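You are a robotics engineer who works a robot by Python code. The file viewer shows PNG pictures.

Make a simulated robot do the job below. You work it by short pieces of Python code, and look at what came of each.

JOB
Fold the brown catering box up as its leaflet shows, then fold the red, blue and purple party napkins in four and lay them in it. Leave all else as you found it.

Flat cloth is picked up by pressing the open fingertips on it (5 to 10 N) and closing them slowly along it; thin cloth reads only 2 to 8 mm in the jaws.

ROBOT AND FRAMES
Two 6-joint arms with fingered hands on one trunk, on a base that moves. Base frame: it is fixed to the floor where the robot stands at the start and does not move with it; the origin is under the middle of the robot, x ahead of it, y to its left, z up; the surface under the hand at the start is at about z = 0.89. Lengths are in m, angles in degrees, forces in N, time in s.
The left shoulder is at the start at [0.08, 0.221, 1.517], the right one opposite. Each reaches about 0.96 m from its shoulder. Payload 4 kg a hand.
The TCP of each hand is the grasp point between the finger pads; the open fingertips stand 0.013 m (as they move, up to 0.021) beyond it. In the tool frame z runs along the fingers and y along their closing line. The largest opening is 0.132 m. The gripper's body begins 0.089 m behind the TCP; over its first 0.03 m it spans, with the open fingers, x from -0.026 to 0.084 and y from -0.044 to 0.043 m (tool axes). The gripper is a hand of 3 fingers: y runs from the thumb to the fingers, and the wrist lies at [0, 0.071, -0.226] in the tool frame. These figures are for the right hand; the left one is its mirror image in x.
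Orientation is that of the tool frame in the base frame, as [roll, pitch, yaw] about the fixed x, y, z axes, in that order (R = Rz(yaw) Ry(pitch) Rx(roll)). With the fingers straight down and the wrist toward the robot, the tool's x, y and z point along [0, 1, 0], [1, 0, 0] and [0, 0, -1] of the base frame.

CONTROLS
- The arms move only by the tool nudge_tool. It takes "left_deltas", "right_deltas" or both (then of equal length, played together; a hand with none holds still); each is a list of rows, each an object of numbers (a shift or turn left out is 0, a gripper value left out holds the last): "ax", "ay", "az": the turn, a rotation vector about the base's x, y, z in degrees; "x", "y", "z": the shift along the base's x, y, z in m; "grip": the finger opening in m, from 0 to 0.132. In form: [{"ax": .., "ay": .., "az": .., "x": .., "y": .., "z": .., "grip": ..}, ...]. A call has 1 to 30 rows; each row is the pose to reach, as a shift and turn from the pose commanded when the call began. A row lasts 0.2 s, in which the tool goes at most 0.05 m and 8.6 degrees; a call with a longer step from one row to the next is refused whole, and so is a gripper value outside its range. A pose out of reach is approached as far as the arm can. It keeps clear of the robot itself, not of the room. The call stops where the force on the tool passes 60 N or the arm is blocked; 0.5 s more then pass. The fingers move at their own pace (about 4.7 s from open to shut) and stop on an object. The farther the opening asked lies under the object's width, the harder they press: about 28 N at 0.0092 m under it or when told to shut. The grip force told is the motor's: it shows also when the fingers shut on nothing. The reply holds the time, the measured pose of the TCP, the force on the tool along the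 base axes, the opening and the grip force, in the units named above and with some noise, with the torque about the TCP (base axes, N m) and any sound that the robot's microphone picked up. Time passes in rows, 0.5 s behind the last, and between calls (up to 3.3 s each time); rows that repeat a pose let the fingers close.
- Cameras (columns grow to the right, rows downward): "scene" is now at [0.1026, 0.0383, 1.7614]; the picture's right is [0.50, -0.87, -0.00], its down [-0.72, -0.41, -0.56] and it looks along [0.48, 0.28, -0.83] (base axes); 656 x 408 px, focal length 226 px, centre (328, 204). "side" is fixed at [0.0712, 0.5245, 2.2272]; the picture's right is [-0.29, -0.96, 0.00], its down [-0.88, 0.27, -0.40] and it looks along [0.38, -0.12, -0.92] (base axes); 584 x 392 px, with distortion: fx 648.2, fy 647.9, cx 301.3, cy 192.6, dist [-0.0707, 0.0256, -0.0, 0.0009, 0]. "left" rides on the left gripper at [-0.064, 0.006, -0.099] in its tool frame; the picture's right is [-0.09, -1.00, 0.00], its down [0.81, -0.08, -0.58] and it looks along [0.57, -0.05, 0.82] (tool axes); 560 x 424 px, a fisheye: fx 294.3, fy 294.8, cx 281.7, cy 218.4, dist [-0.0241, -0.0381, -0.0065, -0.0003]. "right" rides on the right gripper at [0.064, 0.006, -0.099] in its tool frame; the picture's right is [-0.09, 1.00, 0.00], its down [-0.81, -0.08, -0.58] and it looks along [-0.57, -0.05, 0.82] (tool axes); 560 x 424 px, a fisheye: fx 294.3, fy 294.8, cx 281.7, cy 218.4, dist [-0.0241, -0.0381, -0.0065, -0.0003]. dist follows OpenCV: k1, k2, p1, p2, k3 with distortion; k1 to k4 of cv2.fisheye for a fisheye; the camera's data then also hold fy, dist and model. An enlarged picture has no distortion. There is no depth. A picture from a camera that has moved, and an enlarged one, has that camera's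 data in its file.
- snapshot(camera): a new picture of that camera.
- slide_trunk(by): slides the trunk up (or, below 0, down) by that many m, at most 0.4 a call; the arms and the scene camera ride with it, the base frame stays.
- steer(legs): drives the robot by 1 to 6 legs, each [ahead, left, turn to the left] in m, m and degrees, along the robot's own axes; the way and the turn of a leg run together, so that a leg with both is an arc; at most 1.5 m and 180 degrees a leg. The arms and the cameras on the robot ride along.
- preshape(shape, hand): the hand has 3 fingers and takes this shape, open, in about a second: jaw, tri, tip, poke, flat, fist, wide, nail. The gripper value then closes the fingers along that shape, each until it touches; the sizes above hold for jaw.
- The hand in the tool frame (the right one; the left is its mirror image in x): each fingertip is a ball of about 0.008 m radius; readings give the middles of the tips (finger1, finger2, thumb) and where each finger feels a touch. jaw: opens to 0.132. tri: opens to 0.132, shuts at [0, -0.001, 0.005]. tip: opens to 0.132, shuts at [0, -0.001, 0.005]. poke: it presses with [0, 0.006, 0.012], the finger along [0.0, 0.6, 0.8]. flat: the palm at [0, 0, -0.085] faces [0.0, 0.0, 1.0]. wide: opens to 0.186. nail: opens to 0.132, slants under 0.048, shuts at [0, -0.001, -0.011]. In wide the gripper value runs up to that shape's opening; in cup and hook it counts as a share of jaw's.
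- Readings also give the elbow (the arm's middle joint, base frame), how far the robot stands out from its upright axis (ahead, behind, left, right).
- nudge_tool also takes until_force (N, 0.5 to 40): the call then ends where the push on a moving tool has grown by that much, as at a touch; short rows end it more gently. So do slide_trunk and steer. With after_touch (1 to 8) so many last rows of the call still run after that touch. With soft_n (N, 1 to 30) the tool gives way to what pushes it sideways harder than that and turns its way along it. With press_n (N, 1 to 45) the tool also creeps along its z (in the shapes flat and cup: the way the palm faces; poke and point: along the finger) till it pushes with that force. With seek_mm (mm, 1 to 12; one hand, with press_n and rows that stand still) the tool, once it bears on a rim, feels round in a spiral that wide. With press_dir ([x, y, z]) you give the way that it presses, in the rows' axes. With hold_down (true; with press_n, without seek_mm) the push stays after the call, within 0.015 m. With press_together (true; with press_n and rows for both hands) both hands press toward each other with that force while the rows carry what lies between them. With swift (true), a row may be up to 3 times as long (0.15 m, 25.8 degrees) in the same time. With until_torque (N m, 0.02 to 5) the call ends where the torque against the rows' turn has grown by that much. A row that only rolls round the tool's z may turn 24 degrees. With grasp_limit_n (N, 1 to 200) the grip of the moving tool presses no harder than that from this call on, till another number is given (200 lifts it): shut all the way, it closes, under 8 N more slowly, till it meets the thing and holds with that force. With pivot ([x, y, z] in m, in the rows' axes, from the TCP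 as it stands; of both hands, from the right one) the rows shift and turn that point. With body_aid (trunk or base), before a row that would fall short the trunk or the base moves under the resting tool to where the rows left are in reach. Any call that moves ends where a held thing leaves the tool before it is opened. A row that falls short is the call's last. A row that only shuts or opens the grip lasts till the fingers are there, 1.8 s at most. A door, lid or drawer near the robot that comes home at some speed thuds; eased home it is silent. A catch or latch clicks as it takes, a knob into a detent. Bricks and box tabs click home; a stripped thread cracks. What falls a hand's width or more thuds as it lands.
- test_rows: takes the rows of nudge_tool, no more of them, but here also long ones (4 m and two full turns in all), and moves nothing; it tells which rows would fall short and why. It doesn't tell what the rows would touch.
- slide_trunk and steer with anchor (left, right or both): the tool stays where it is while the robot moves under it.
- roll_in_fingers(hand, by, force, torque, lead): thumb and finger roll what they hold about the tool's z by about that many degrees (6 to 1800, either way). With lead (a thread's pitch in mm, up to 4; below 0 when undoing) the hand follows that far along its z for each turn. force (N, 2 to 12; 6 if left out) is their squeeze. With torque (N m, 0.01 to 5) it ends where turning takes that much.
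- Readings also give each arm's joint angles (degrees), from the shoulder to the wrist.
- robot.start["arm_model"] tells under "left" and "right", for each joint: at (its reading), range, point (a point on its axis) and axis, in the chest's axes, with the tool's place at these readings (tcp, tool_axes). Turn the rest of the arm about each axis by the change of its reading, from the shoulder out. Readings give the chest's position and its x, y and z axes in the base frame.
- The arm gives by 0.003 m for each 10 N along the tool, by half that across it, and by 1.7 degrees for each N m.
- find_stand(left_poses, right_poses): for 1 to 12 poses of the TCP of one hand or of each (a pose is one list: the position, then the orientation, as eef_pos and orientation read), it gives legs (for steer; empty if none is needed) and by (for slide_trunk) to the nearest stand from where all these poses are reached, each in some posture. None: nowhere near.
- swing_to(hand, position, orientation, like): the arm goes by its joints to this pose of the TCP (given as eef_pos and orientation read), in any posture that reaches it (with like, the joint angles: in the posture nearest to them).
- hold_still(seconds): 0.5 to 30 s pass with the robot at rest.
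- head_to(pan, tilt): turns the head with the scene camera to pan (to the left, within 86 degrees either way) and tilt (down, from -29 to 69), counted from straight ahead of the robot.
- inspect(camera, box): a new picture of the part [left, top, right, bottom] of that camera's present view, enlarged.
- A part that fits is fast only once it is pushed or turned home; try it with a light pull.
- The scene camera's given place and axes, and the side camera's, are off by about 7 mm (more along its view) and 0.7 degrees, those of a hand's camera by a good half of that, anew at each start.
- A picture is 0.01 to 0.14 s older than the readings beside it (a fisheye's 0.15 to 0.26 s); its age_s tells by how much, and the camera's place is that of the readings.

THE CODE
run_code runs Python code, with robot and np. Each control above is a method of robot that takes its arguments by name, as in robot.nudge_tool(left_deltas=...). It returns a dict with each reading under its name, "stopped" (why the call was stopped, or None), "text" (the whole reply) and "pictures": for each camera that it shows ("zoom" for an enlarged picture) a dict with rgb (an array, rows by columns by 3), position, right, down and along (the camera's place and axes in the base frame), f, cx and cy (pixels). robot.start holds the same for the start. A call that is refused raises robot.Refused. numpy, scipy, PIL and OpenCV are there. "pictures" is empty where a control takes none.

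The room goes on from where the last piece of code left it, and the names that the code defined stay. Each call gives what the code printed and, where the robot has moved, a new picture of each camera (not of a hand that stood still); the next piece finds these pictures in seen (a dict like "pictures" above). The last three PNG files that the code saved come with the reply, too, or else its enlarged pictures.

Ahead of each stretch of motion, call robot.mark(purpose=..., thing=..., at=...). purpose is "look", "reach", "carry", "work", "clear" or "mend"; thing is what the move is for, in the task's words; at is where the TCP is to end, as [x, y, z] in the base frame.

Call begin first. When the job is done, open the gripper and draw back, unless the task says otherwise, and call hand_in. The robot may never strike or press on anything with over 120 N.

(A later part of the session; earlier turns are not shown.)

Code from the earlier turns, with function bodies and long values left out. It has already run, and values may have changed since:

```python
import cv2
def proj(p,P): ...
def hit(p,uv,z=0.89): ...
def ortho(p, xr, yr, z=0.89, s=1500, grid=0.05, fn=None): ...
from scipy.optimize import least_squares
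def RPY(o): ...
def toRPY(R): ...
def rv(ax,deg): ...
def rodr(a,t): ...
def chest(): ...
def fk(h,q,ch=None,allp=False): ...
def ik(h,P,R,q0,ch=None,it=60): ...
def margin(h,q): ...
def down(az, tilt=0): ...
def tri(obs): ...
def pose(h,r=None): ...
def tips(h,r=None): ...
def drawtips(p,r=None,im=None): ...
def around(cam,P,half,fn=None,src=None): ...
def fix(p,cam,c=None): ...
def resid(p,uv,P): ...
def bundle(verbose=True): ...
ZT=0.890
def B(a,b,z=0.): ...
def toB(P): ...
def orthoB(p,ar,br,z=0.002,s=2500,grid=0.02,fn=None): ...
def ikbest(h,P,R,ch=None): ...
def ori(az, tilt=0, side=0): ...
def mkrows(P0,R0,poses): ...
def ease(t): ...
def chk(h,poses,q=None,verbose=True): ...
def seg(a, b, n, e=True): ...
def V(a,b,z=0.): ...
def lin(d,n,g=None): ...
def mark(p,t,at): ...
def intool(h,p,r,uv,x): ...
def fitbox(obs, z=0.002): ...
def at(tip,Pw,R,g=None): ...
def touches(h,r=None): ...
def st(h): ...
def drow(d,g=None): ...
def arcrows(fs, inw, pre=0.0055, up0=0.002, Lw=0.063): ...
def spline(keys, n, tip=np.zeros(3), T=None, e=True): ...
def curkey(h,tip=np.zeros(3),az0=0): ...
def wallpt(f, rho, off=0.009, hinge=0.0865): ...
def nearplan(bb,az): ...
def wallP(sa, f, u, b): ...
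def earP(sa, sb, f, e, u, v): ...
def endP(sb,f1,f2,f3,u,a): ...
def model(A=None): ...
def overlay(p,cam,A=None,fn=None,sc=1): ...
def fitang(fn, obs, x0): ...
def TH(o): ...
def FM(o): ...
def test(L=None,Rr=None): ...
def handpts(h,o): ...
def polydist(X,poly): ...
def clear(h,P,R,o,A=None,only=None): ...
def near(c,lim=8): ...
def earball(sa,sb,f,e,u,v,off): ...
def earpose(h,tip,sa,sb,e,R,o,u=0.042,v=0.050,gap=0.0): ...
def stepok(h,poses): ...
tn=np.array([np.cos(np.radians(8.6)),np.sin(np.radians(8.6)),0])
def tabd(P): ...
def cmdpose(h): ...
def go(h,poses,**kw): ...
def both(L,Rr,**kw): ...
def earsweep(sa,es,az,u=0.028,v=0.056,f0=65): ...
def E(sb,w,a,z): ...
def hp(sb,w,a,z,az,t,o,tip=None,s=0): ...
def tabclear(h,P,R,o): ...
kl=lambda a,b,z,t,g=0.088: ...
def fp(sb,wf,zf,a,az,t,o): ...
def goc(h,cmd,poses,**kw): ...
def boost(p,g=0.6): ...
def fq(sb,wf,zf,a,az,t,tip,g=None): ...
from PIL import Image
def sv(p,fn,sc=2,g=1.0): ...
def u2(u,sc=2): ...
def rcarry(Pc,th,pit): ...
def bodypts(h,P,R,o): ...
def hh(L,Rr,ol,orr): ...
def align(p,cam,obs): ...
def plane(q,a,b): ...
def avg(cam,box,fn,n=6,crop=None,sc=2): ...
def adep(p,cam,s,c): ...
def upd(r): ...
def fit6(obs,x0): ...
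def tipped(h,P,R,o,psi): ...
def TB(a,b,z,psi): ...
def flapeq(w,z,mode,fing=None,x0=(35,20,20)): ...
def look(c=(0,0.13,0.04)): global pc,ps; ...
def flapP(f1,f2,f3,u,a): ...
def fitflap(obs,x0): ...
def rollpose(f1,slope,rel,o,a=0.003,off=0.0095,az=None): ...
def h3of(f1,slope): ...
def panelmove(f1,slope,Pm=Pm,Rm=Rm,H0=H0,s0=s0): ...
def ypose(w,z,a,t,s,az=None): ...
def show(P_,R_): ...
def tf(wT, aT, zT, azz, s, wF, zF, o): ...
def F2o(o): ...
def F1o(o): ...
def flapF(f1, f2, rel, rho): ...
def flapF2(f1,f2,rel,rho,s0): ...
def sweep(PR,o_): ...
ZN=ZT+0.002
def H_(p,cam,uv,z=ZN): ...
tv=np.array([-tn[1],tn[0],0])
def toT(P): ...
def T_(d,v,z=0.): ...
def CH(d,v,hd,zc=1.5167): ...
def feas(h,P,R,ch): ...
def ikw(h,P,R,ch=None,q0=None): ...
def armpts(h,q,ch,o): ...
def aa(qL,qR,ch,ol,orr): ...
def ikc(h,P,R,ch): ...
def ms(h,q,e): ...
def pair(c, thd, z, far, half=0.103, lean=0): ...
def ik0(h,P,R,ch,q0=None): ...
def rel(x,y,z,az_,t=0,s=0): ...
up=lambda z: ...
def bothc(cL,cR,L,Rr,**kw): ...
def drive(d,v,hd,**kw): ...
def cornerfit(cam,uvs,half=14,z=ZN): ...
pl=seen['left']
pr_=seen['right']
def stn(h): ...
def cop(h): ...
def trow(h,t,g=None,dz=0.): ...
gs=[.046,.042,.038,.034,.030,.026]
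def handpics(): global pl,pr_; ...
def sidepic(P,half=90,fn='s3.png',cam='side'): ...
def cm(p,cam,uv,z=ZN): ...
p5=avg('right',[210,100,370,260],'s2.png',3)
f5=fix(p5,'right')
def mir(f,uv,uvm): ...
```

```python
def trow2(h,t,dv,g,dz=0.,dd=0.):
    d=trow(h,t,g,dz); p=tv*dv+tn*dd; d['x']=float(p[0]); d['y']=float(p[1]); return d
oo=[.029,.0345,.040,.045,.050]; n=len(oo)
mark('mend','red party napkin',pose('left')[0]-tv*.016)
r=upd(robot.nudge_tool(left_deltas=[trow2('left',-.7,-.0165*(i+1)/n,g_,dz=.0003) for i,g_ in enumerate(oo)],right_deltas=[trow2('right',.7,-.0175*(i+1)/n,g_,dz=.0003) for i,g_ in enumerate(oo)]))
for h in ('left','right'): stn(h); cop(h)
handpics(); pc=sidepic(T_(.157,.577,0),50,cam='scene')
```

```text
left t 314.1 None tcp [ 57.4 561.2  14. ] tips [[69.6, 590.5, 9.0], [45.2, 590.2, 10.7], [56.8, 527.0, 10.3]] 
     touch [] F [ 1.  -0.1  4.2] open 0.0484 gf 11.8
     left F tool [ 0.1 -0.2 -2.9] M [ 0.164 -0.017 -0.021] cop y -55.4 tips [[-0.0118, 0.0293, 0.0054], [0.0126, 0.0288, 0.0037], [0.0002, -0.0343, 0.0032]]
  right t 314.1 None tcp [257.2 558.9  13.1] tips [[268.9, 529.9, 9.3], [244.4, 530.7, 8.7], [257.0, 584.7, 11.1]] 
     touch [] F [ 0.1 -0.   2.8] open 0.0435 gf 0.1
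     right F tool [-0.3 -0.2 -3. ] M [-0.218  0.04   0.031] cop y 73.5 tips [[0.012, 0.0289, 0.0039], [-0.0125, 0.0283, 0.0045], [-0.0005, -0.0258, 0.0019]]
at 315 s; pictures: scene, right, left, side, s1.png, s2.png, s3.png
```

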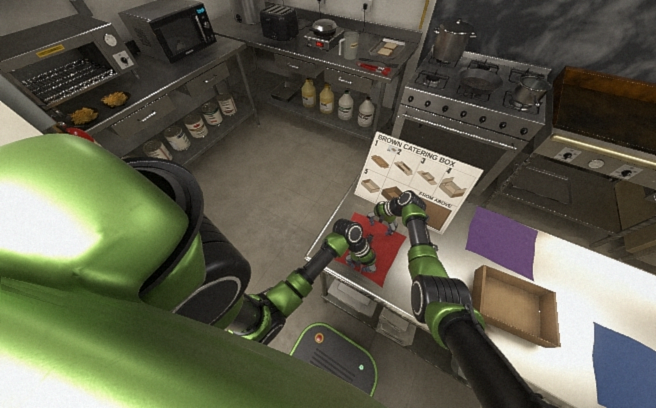

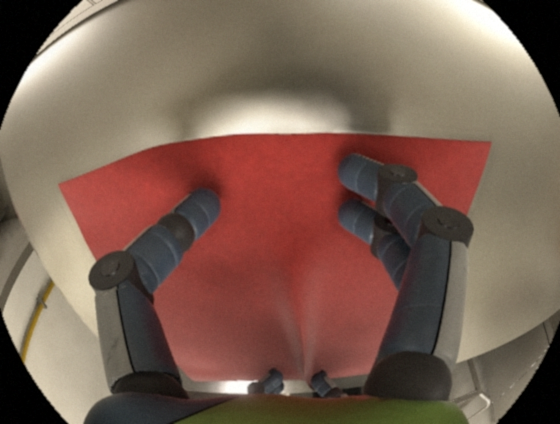

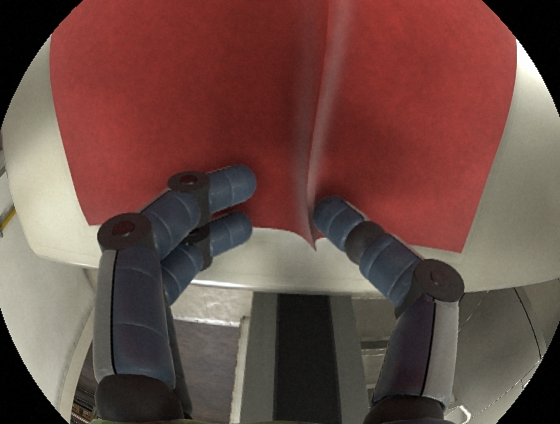

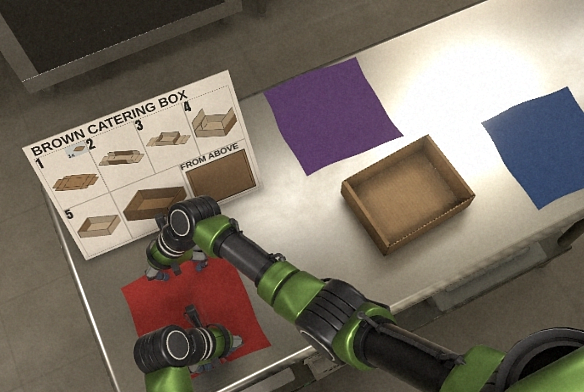

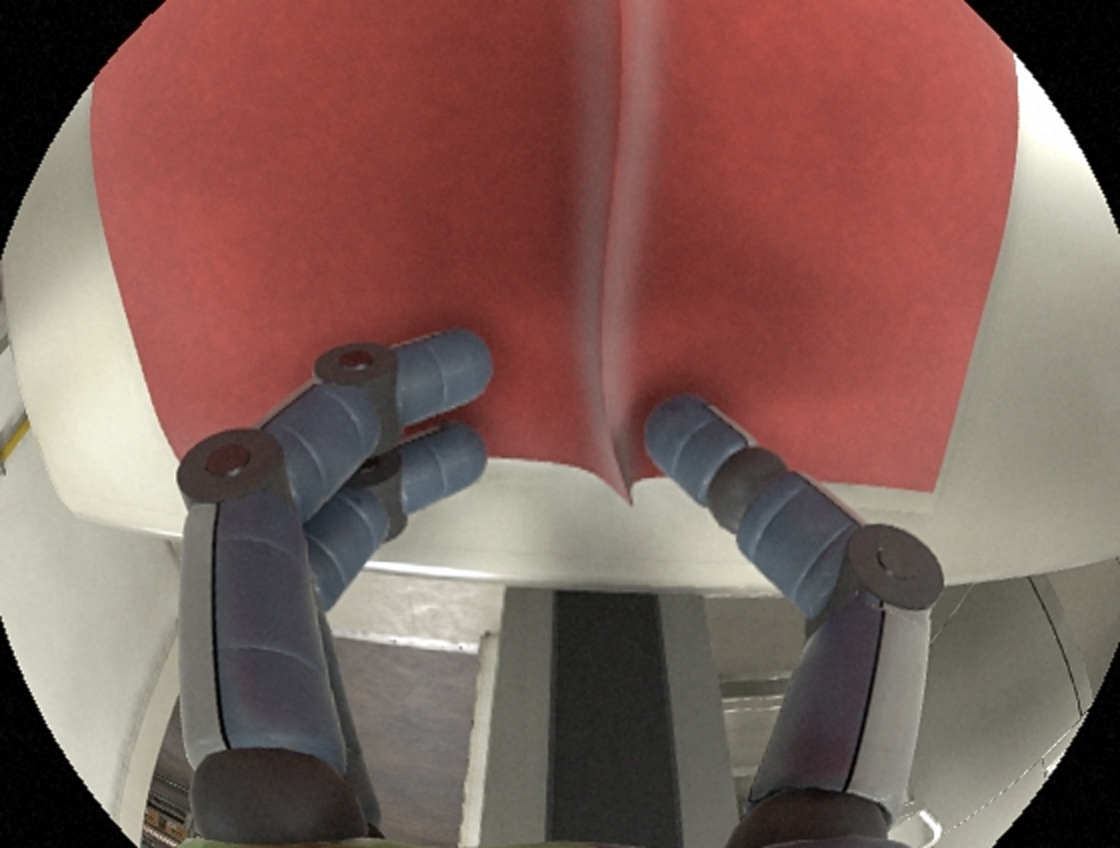

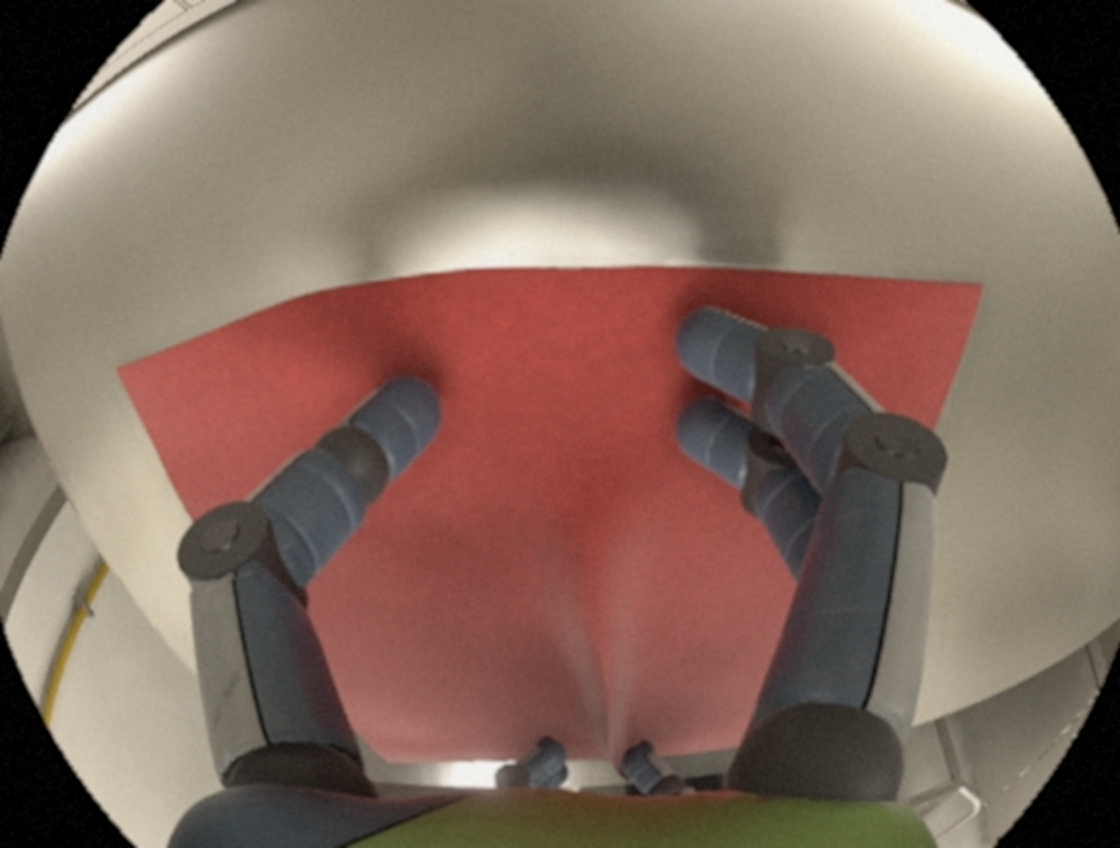

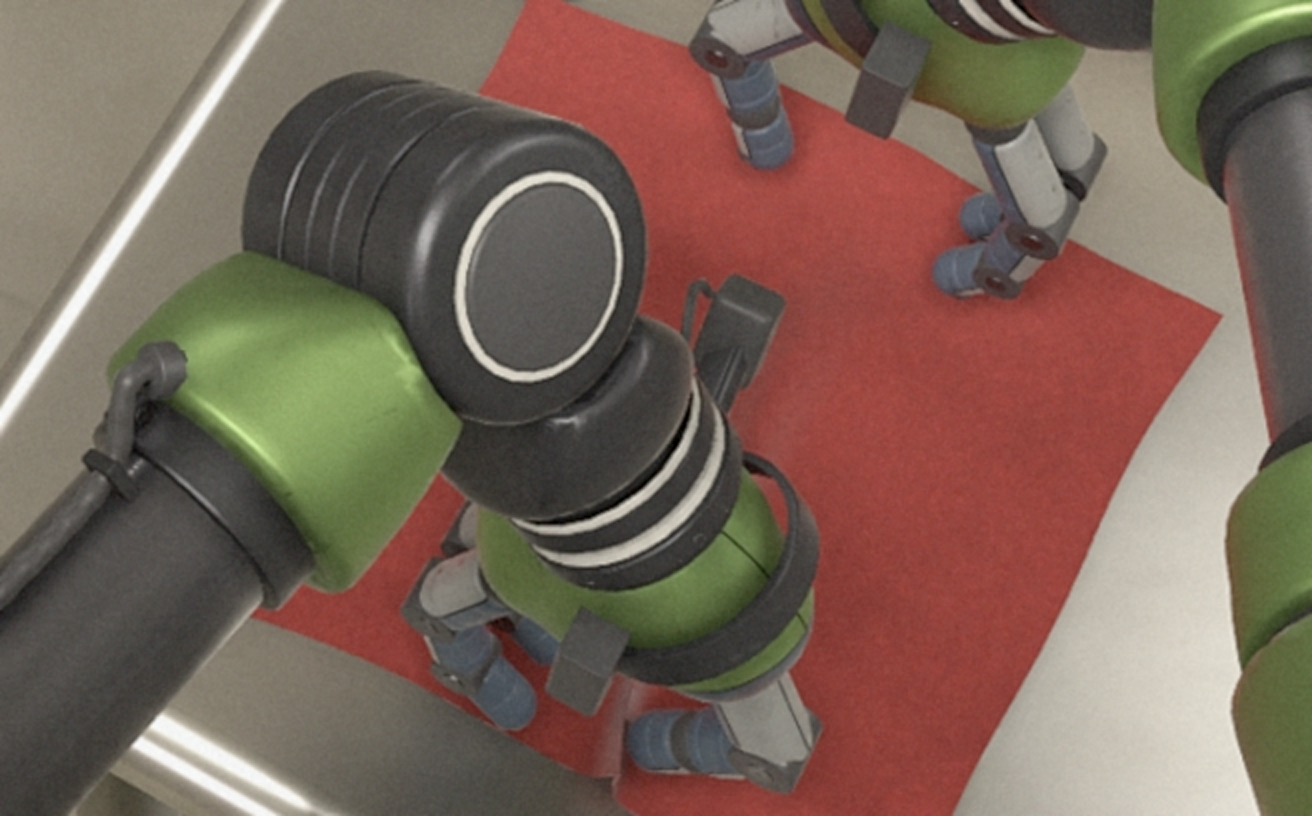

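```python
r=robot.snapshot(camera='left'); print([k for k in r]); 
if 'left_opening' in r: upd(r); stn('left'); stn('right'); cop('left'); cop('right')
print('NR',cm(pl,'left',(935,493)),'FL',cm(pr_,'right',(117,369)),'FR',cm(pr_,'right',(983,283)))
p4=avg('left',[40,130,400,300],'s1.png',3); p5=avg('right',[150,340,400,412],'s2.png',3)
ps=sidepic(T_(.157,.577,0),100)
```

```text
['stopped', 'text', 'taken', 'pictures']
NR [ 37.9 451. ] FL [278.8 686.8] FR [279.1 441.4]
at 315 s; pictures: s1.png, s2.png, s3.png
```

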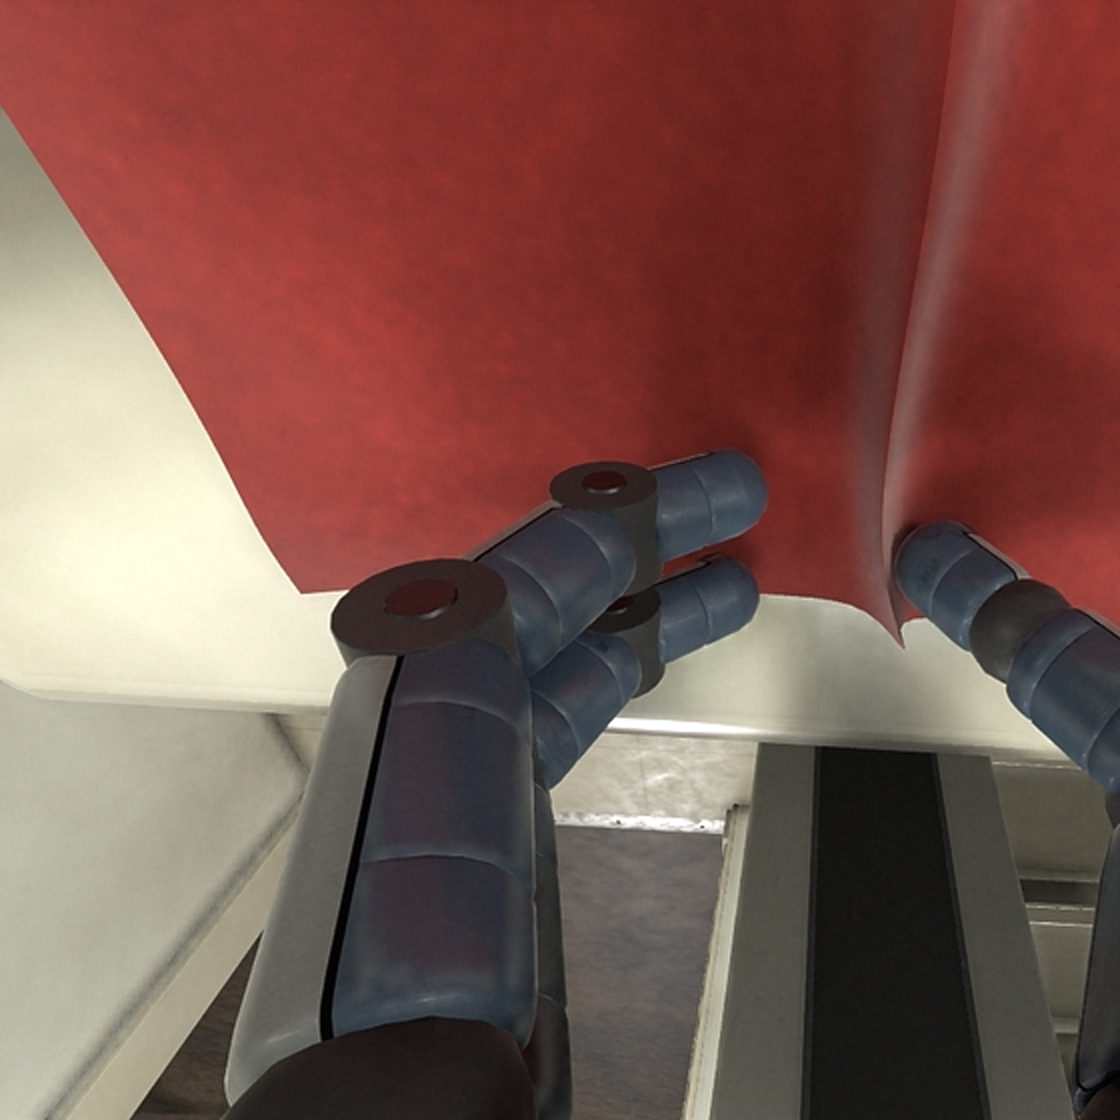

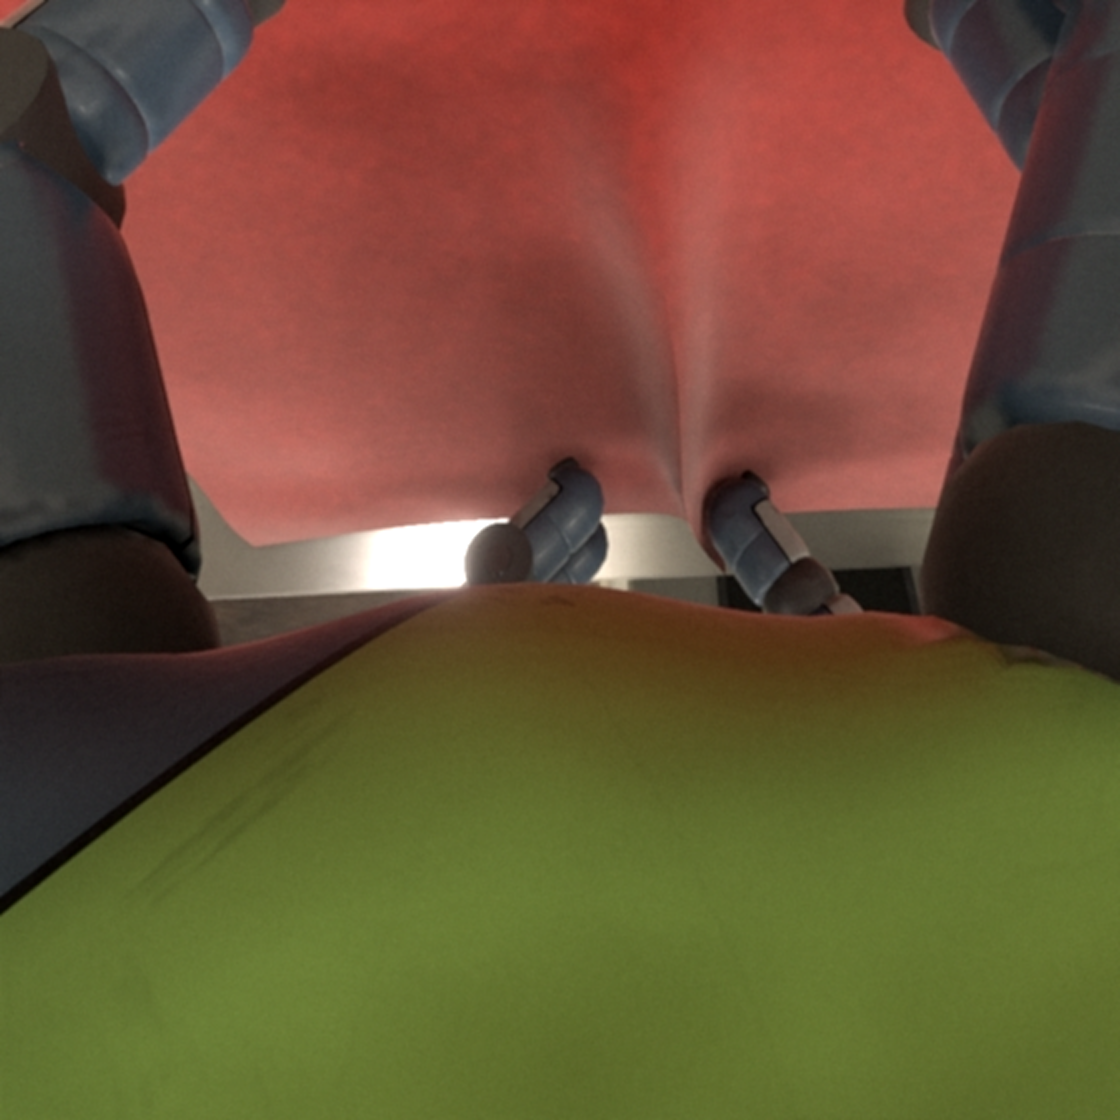

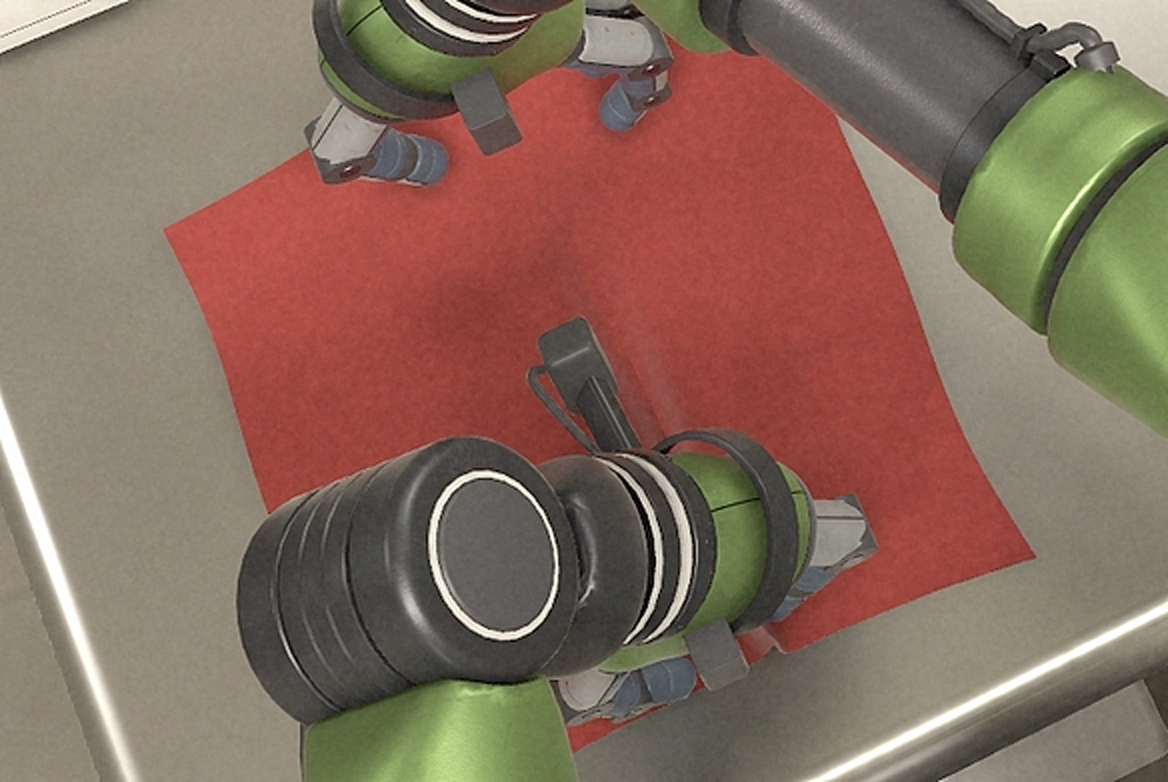

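```python
r=upd(robot.hold_still(seconds=0.5))
for h in ('left','right'): stn(h); cop(h)
print(r['text'][-900:])
f4=fix(p4,'left'); print('NL',cm(p4,'left',(301,593)),'apex~',cm(p4,'left',(904,648),ZT+.018),'foot',cm(p4,'left',(840,602)))
print('side: NR',cm(ps,'side',(1037,558)),'FL',cm(ps,'side',(163,230)))
```

```text
left t 315.4 None tcp [ 56.8 562.   13.9] tips [[68.7, 582.0, 10.2], [44.2, 582.0, 8.8], [56.0, 541.2, 10.3]] 
     touch [] F [1.2 0.5 6.2] open 0.0296 gf 0.7
     left F tool [-0.1  0.5 -4.9] M [0.003 0.051 0.001] cop y -1.9 tips [[-0.0117, 0.02, 0.0041], [0.0128, 0.0197, 0.0054], [0.0005, -0.0209, 0.0032]]
  right t 315.4 None tcp [257.6 559.2  14.5] tips [[269.5, 520.8, 9.7], [245.6, 521.7, 10.1], [258.4, 593.1, 10.3]] 
     touch [] F [-0.9 -0.6  8.1] open 0.0554 gf 0.0
     right F tool [-1.2  0.3 -8.3] M [-0.457  0.016  0.068] cop y 54.5 tips [[0.0123, 0.0382, 0.0049], [-0.0116, 0.0376, 0.0044], [0.0004, -0.0339, 0.0041]]
 0.02, 0.0041], [0.0128, 0.0197, 0.0054], [0.0005, -0.0209, 0.0032]]
left_joint angles: [-11.8, -6.9, 0.0, 101.8, 38.1, -86.6, 101.9]
left_elbow: [-0.024, 0.705, 1.14]
right_eef_pos: [0.5294, 0.6456, 0.9045]
right_orientation: [179.9, -0.3, 8.0]
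right_ft_force: [-0.8, -0.7, 8.1]
right_mean force: [-0.78, 0.23, 7.81]
right_moment: [-0.39, -0.01, -0.04]
right_opening: 0.0554
right_grasp_force: 0.0
right_shape: jaw
right_fingertips: [[0.0123, 0.0382, 0.0049], [-0.0116, 0.0376, 0.0044], [0.0004, -0.0339, 0.0041]]
right_joint angles: [-23.9, 35.7, 0.0, 43.1, 39.8, -65.7, 101.5]
right_elbow: [0.259, 0.4, 1.235]
trunk travel left (down, up): [-0.769, 0.071]
robot x, y, heading: [-0.0625, 0.4737, 8.4]
stands out: [0.7, 0.29, 0.31, 0.32]
chest position: [-0.0618, 0.4749, 1.5168]
chest axes: [[0.9894, 0.1452, -0.0009], [-0.1452, 0.9894, -0.0004], [0.0009, 0.0006, 1.0]]
head pan, tilt: [30.0, 55.7]
NL [ 30.6 672.8] apex~ [ 41. 545.] foot [ 38.8 557.1]
side: NR [ 30.  452.6] FL [278.8 692.8]
at 315 s; pictures: scene, side
```

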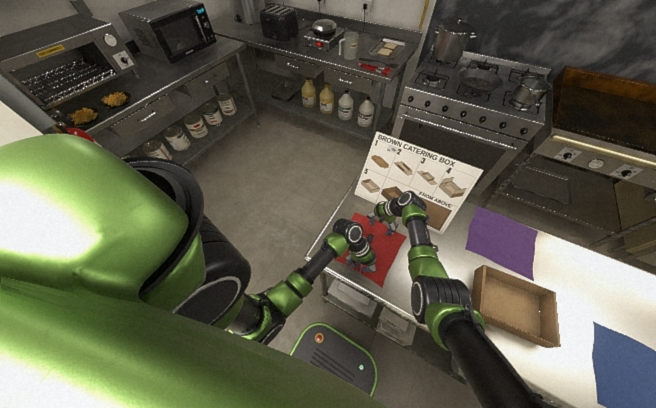

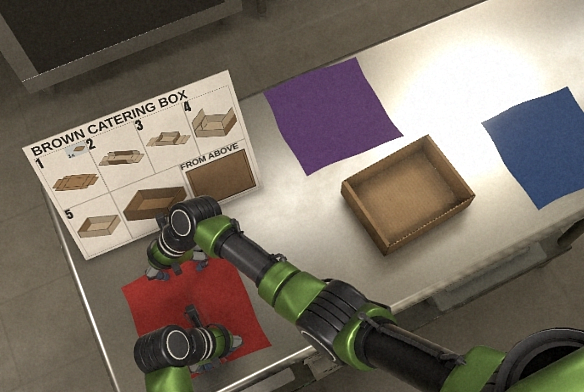

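```python
mark('mend','red party napkin',pose('left')[0]+tv*.03+up(.008))
rl=[trow2('left',t,dv,None,dz) for t,dv,dz in ((2.5,0.0,.0003),(3,.007,.0005),(3,.015,.0005),(3,.023,.0005),(3,.031,.0005),(3,.034,.0015),(2,.034,.006),(0,.033,.010))]
rr=[trow2('right',t,dv,None,dz) for t,dv,dz in ((0,0,0),(0,0,0),(0,0,0),(0,0,0),(0,0,.001),(0,0,.006),(0,.012,.010),(0,.024,.011))]
rl[-1]['grip']=.046; rr[-1]['grip']=.046; rr[-2]['grip']=.046
r=upd(robot.nudge_tool(left_deltas=rl,right_deltas=rr))
for h in ('left','right'): stn(h)
handpics(); ps=sidepic(T_(.157,.577,0),100)
```

```text
left t 317.6 None tcp [ 57.2 595.6  22. ] tips [[69.4, 625.0, 18.1], [44.9, 625.9, 17.9], [56.5, 563.5, 18.3]] 
     touch [] F [ 1.  -0.5  0.7] open 0.0444 gf 0.0
  right t 317.6 None tcp [256.6 582.9  22.3] tips [[268.3, 551.8, 17.2], [244.1, 551.7, 17.9], [257.6, 615.3, 18.3]] 
     touch [] F [ 0.3 -0.3 -0.1] open 0.0452 gf 0.1
at 318 s; pictures: scene, right, left, side, s1.png, s2.png, s3.png
```

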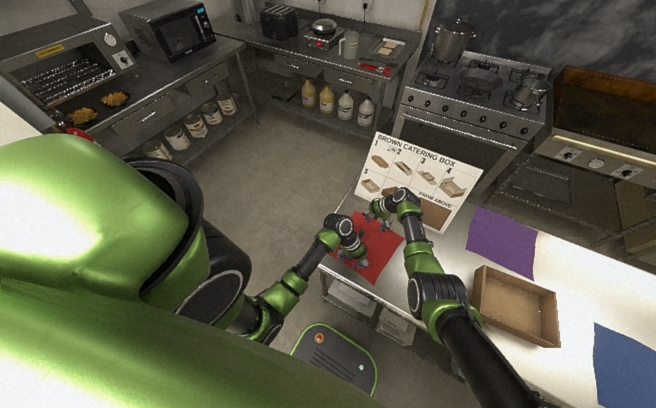

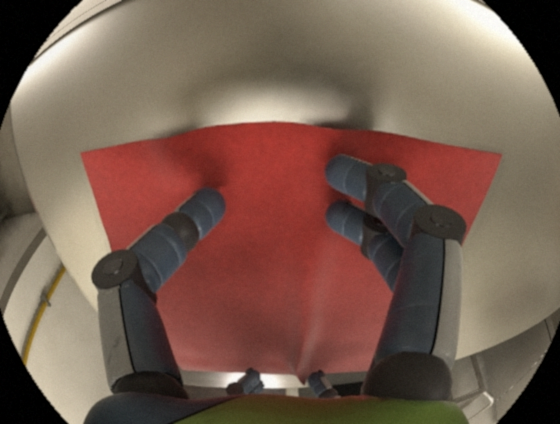

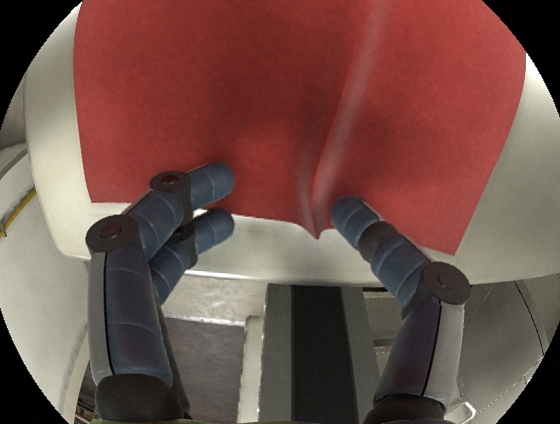

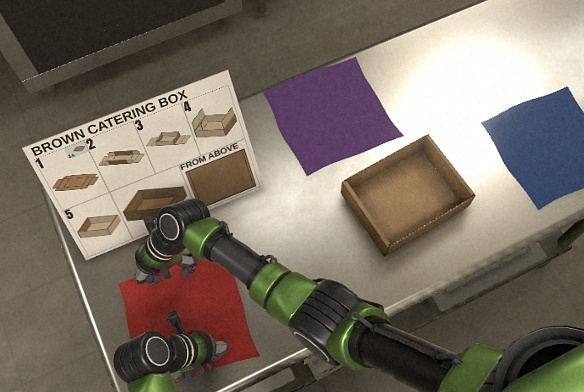

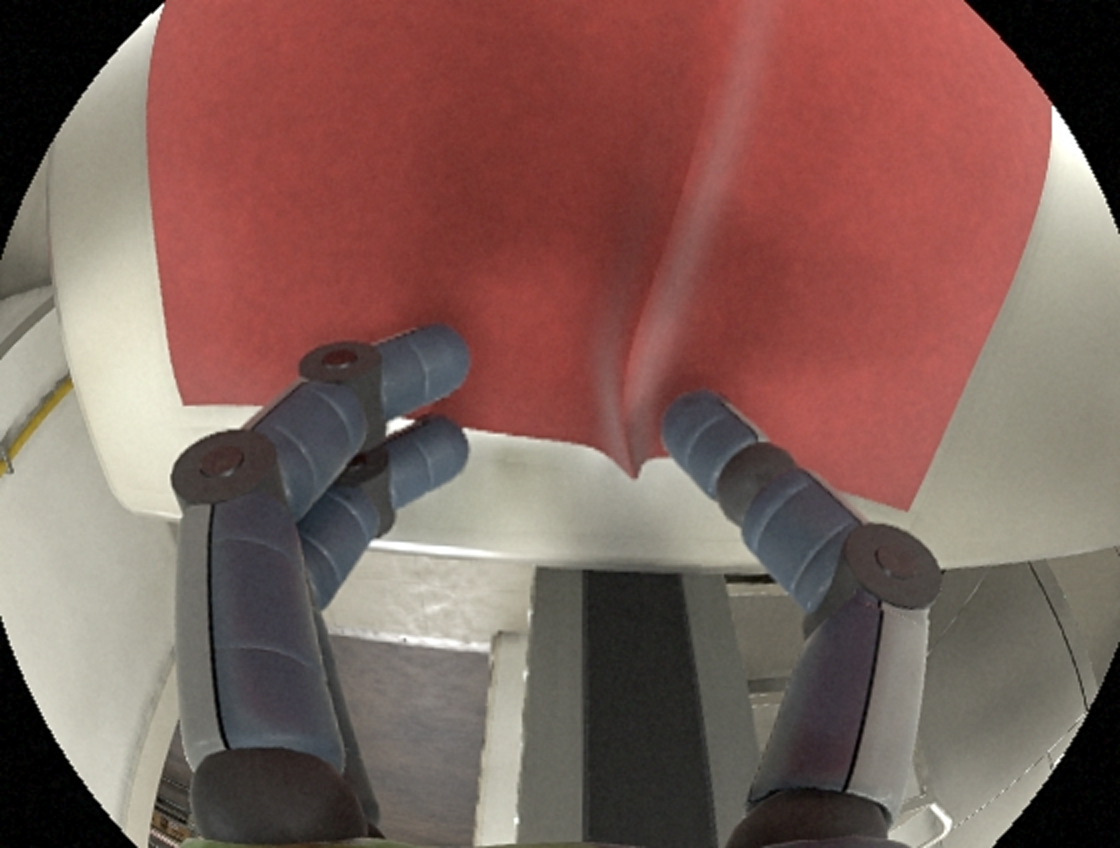

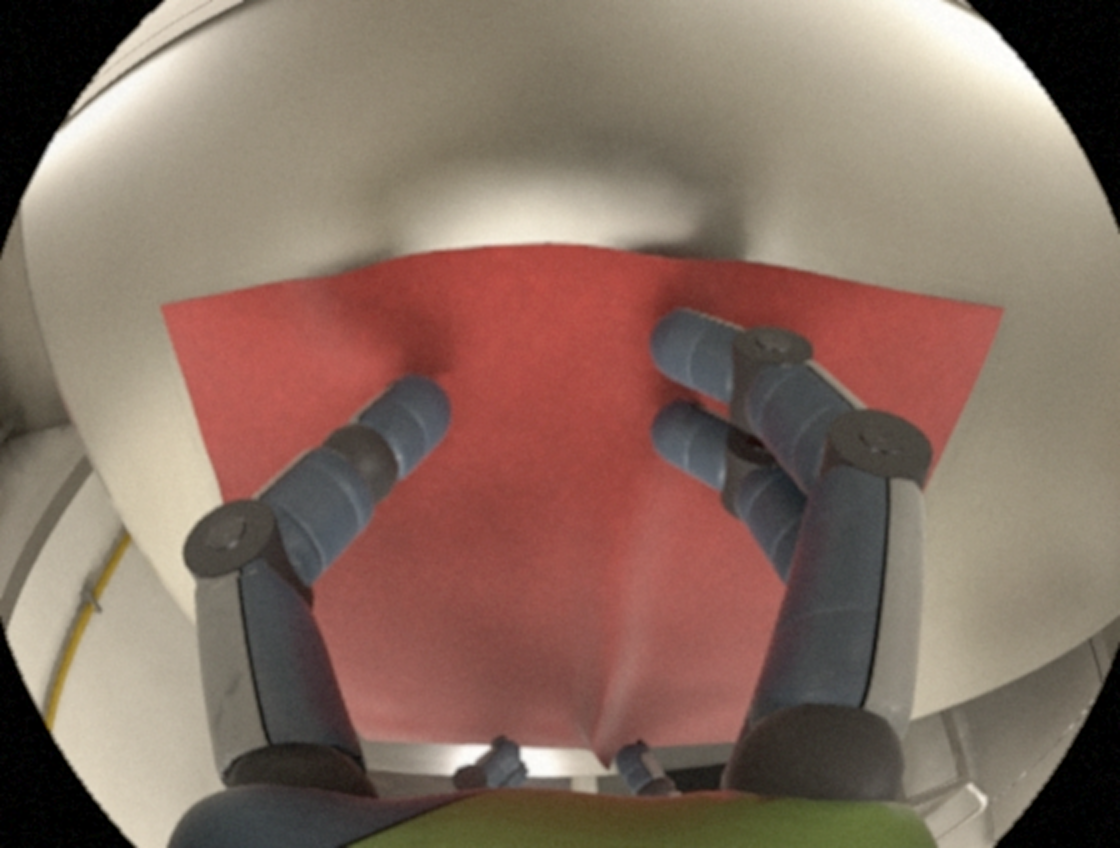

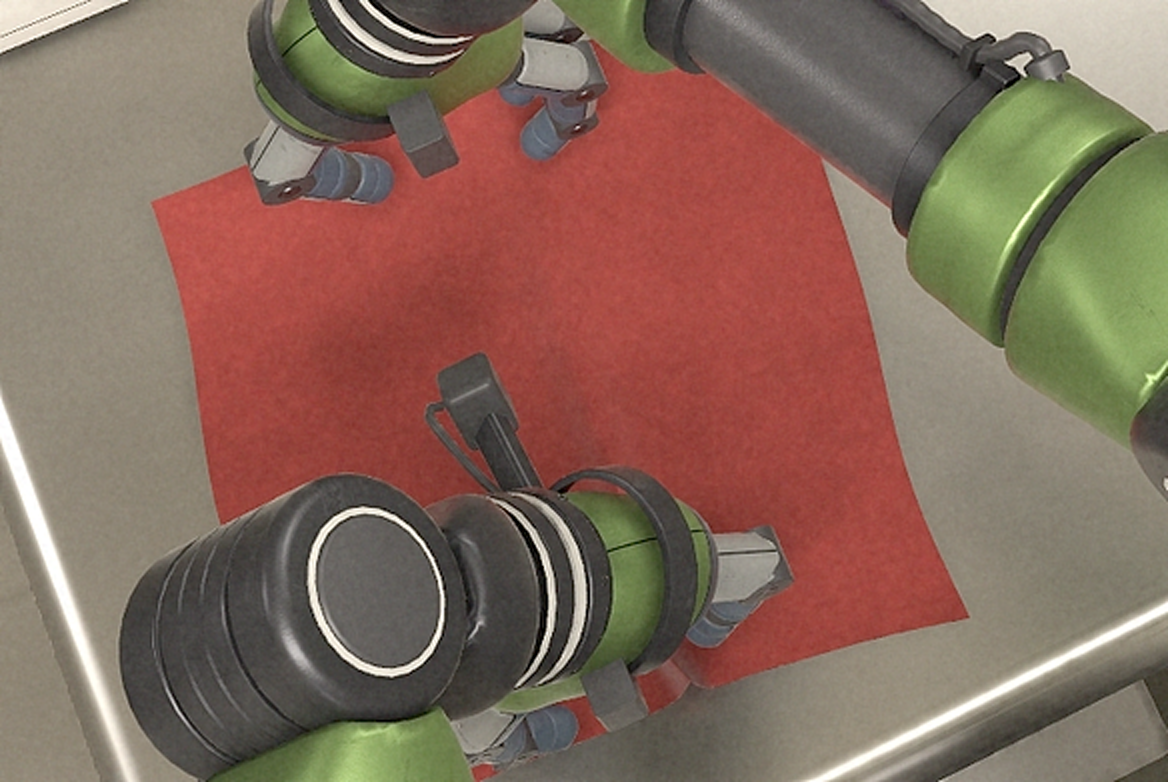

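```python
print('NL',cm(pl,'left',(183,405)),'NR',cm(pl,'left',(908,511)),cm(ps,'side',(970,618)),'FL',cm(pr_,'right',(162,306)),cm(ps,'side',(151,203)),'FR',cm(pr_,'right',(1004,308)))
print('apex',cm(pl,'left',(636,479),ZT+.016),'feet',cm(pl,'left',(590,446)),cm(pl,'left',(660,458)))
def topview(p,cam,dr,vr,z=ZN,s=2500,fn=None,grid=.025):
    H=int((dr[1]-dr[0])*s); W=int((vr[1]-vr[0])*s); D_=dr[1]-np.arange(H)/s; V_=vr[1]-np.arange(W)/s
    P=T_(0,0,z-ZT)+D_[:,None,None]*tn+V_[None,:,None]*tv
    uv=proj(fix(p,cam),P).astype(np.float32); im=cv2.remap(boost(p,0.8),uv[...,0],uv[...,1],cv2.INTER_CUBIC); ov=im.copy()
    for x in np.arange(np.ceil(dr[0]/grid)*grid,dr[1],grid):
        y=int(round((dr[1]-x)*s)); cv2.line(ov,(0,y),(W,y),(0,255,255),1)
    for x in np.arange(np.ceil(vr[0]/grid)*grid,vr[1],grid):
        y=int(round((vr[1]-x)*s)); cv2.line(ov,(y,0),(y,H),(0,255,255),1)
    im=cv2.addWeighted(im,.8,ov,.2,0)
    for x in np.arange(np.ceil(dr[0]/.05)*.05,dr[1],.05): cv2.putText(im,'%d'%round(x*1000),(2,int(round((dr[1]-x)*s))-2),0,.45,(0,255,0),1)
    for x in np.arange(np.ceil(vr[0]/.05)*.05,vr[1],.05): cv2.putText(im,'%d'%round(x*1000),(int(round((vr[1]-x)*s))+2,14),0,.45,(0,255,0),1)
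    if fn: Image.fromarray(im).save(fn)
    return im
topview(pl,'left',(0,.2),(.42,.76),s=3000,fn='s1.png'); topview(pr_,'right',(.1,.32),(.42,.76),s=3000,fn='s2.png'); _=topview(ps,'side',(0,.32),(.42,.76),s=3000,fn='s3.png')
```

```text
NL [ 41.9 706. ] NR [ 22.1 482.6] [ 21.2 482.7] FL [290.3 688.9] [290.4 693.4] FR [268.6 447.3]
apex [ 40.  576.8] feet [ 38.5 587.3] [ 36.4 568.8]
at 318 s; pictures: s1.png, s2.png, s3.png
```

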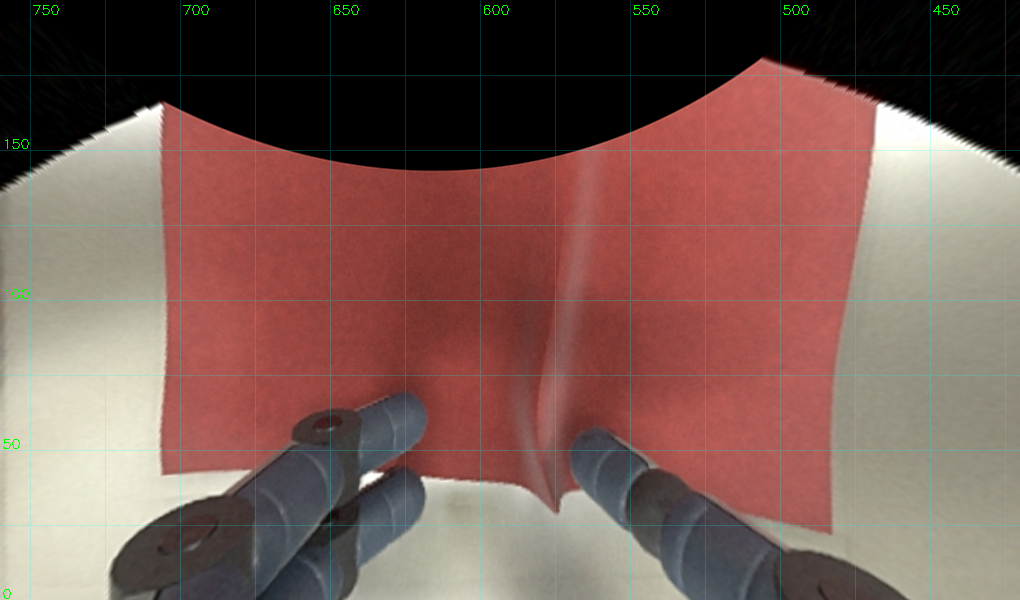

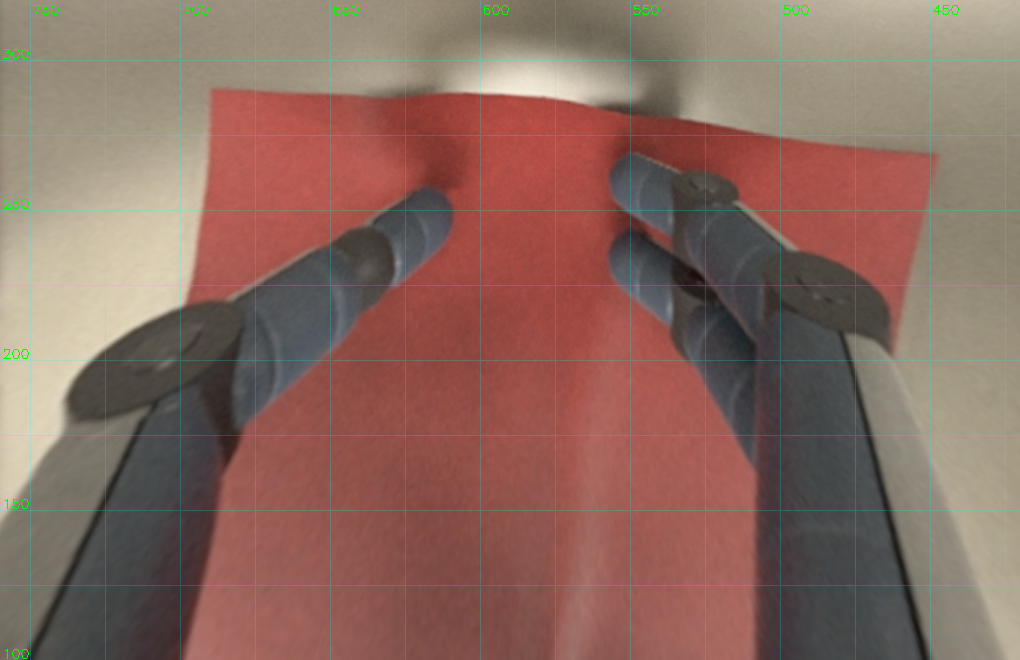

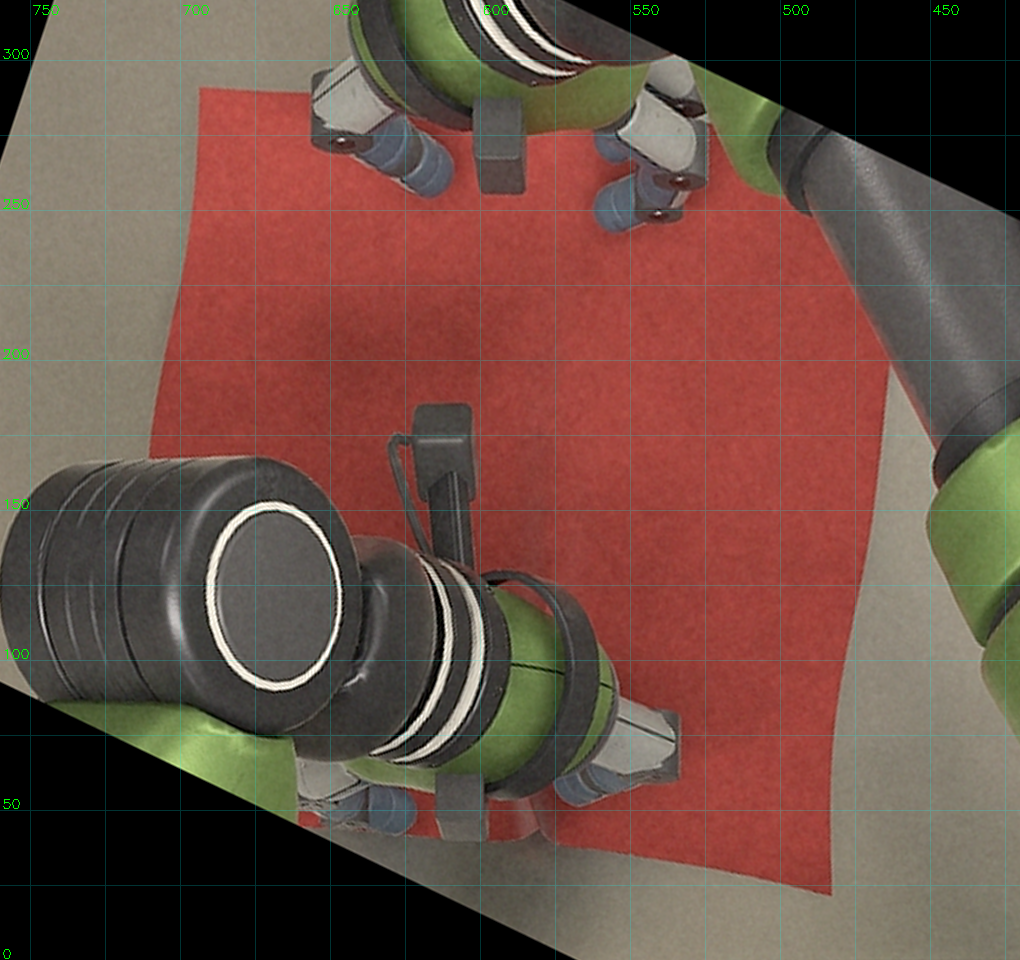

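```python
mark('mend','red party napkin',pose('left')[0])
rl=[trow2('left',t,dv,None,dz) for t,dv,dz in ((-2,-.003,-.004),(-3,-.004,-.0075),(-3,-.008,-.0078),(-3,-.015,-.0078),(-3,-.023,-.0078),(-3,-.030,-.0078),(-3,-.032,-.006),(-2.5,-.027,-.001),(-2,-.013,0),(-1.5,0.0,-.002))]
r=upd(robot.nudge_tool(left_deltas=rl))
for h in ('left',): stn(h)
handpics(); ps=sidepic(T_(.157,.577,0),100)
topview(pl,'left',(0,.2),(.42,.76),s=3000,fn='s1.png'); topview(pr_,'right',(.1,.32),(.42,.76),s=3000,fn='s2.png'); _=topview(ps,'side',(0,.32),(.42,.76),s=3000,fn='s3.png')
```

```text
left t 320.1 None tcp [ 57.1 595.6  19.7] tips [[69.6, 626.6, 15.6], [44.8, 626.0, 16.3], [56.4, 563.6, 15.2]] 
     touch [] F [ 0.7 -0.1  1.2] open 0.0455 gf 0.1
at 320 s; pictures: scene, side, s1.png, s2.png, s3.png
```

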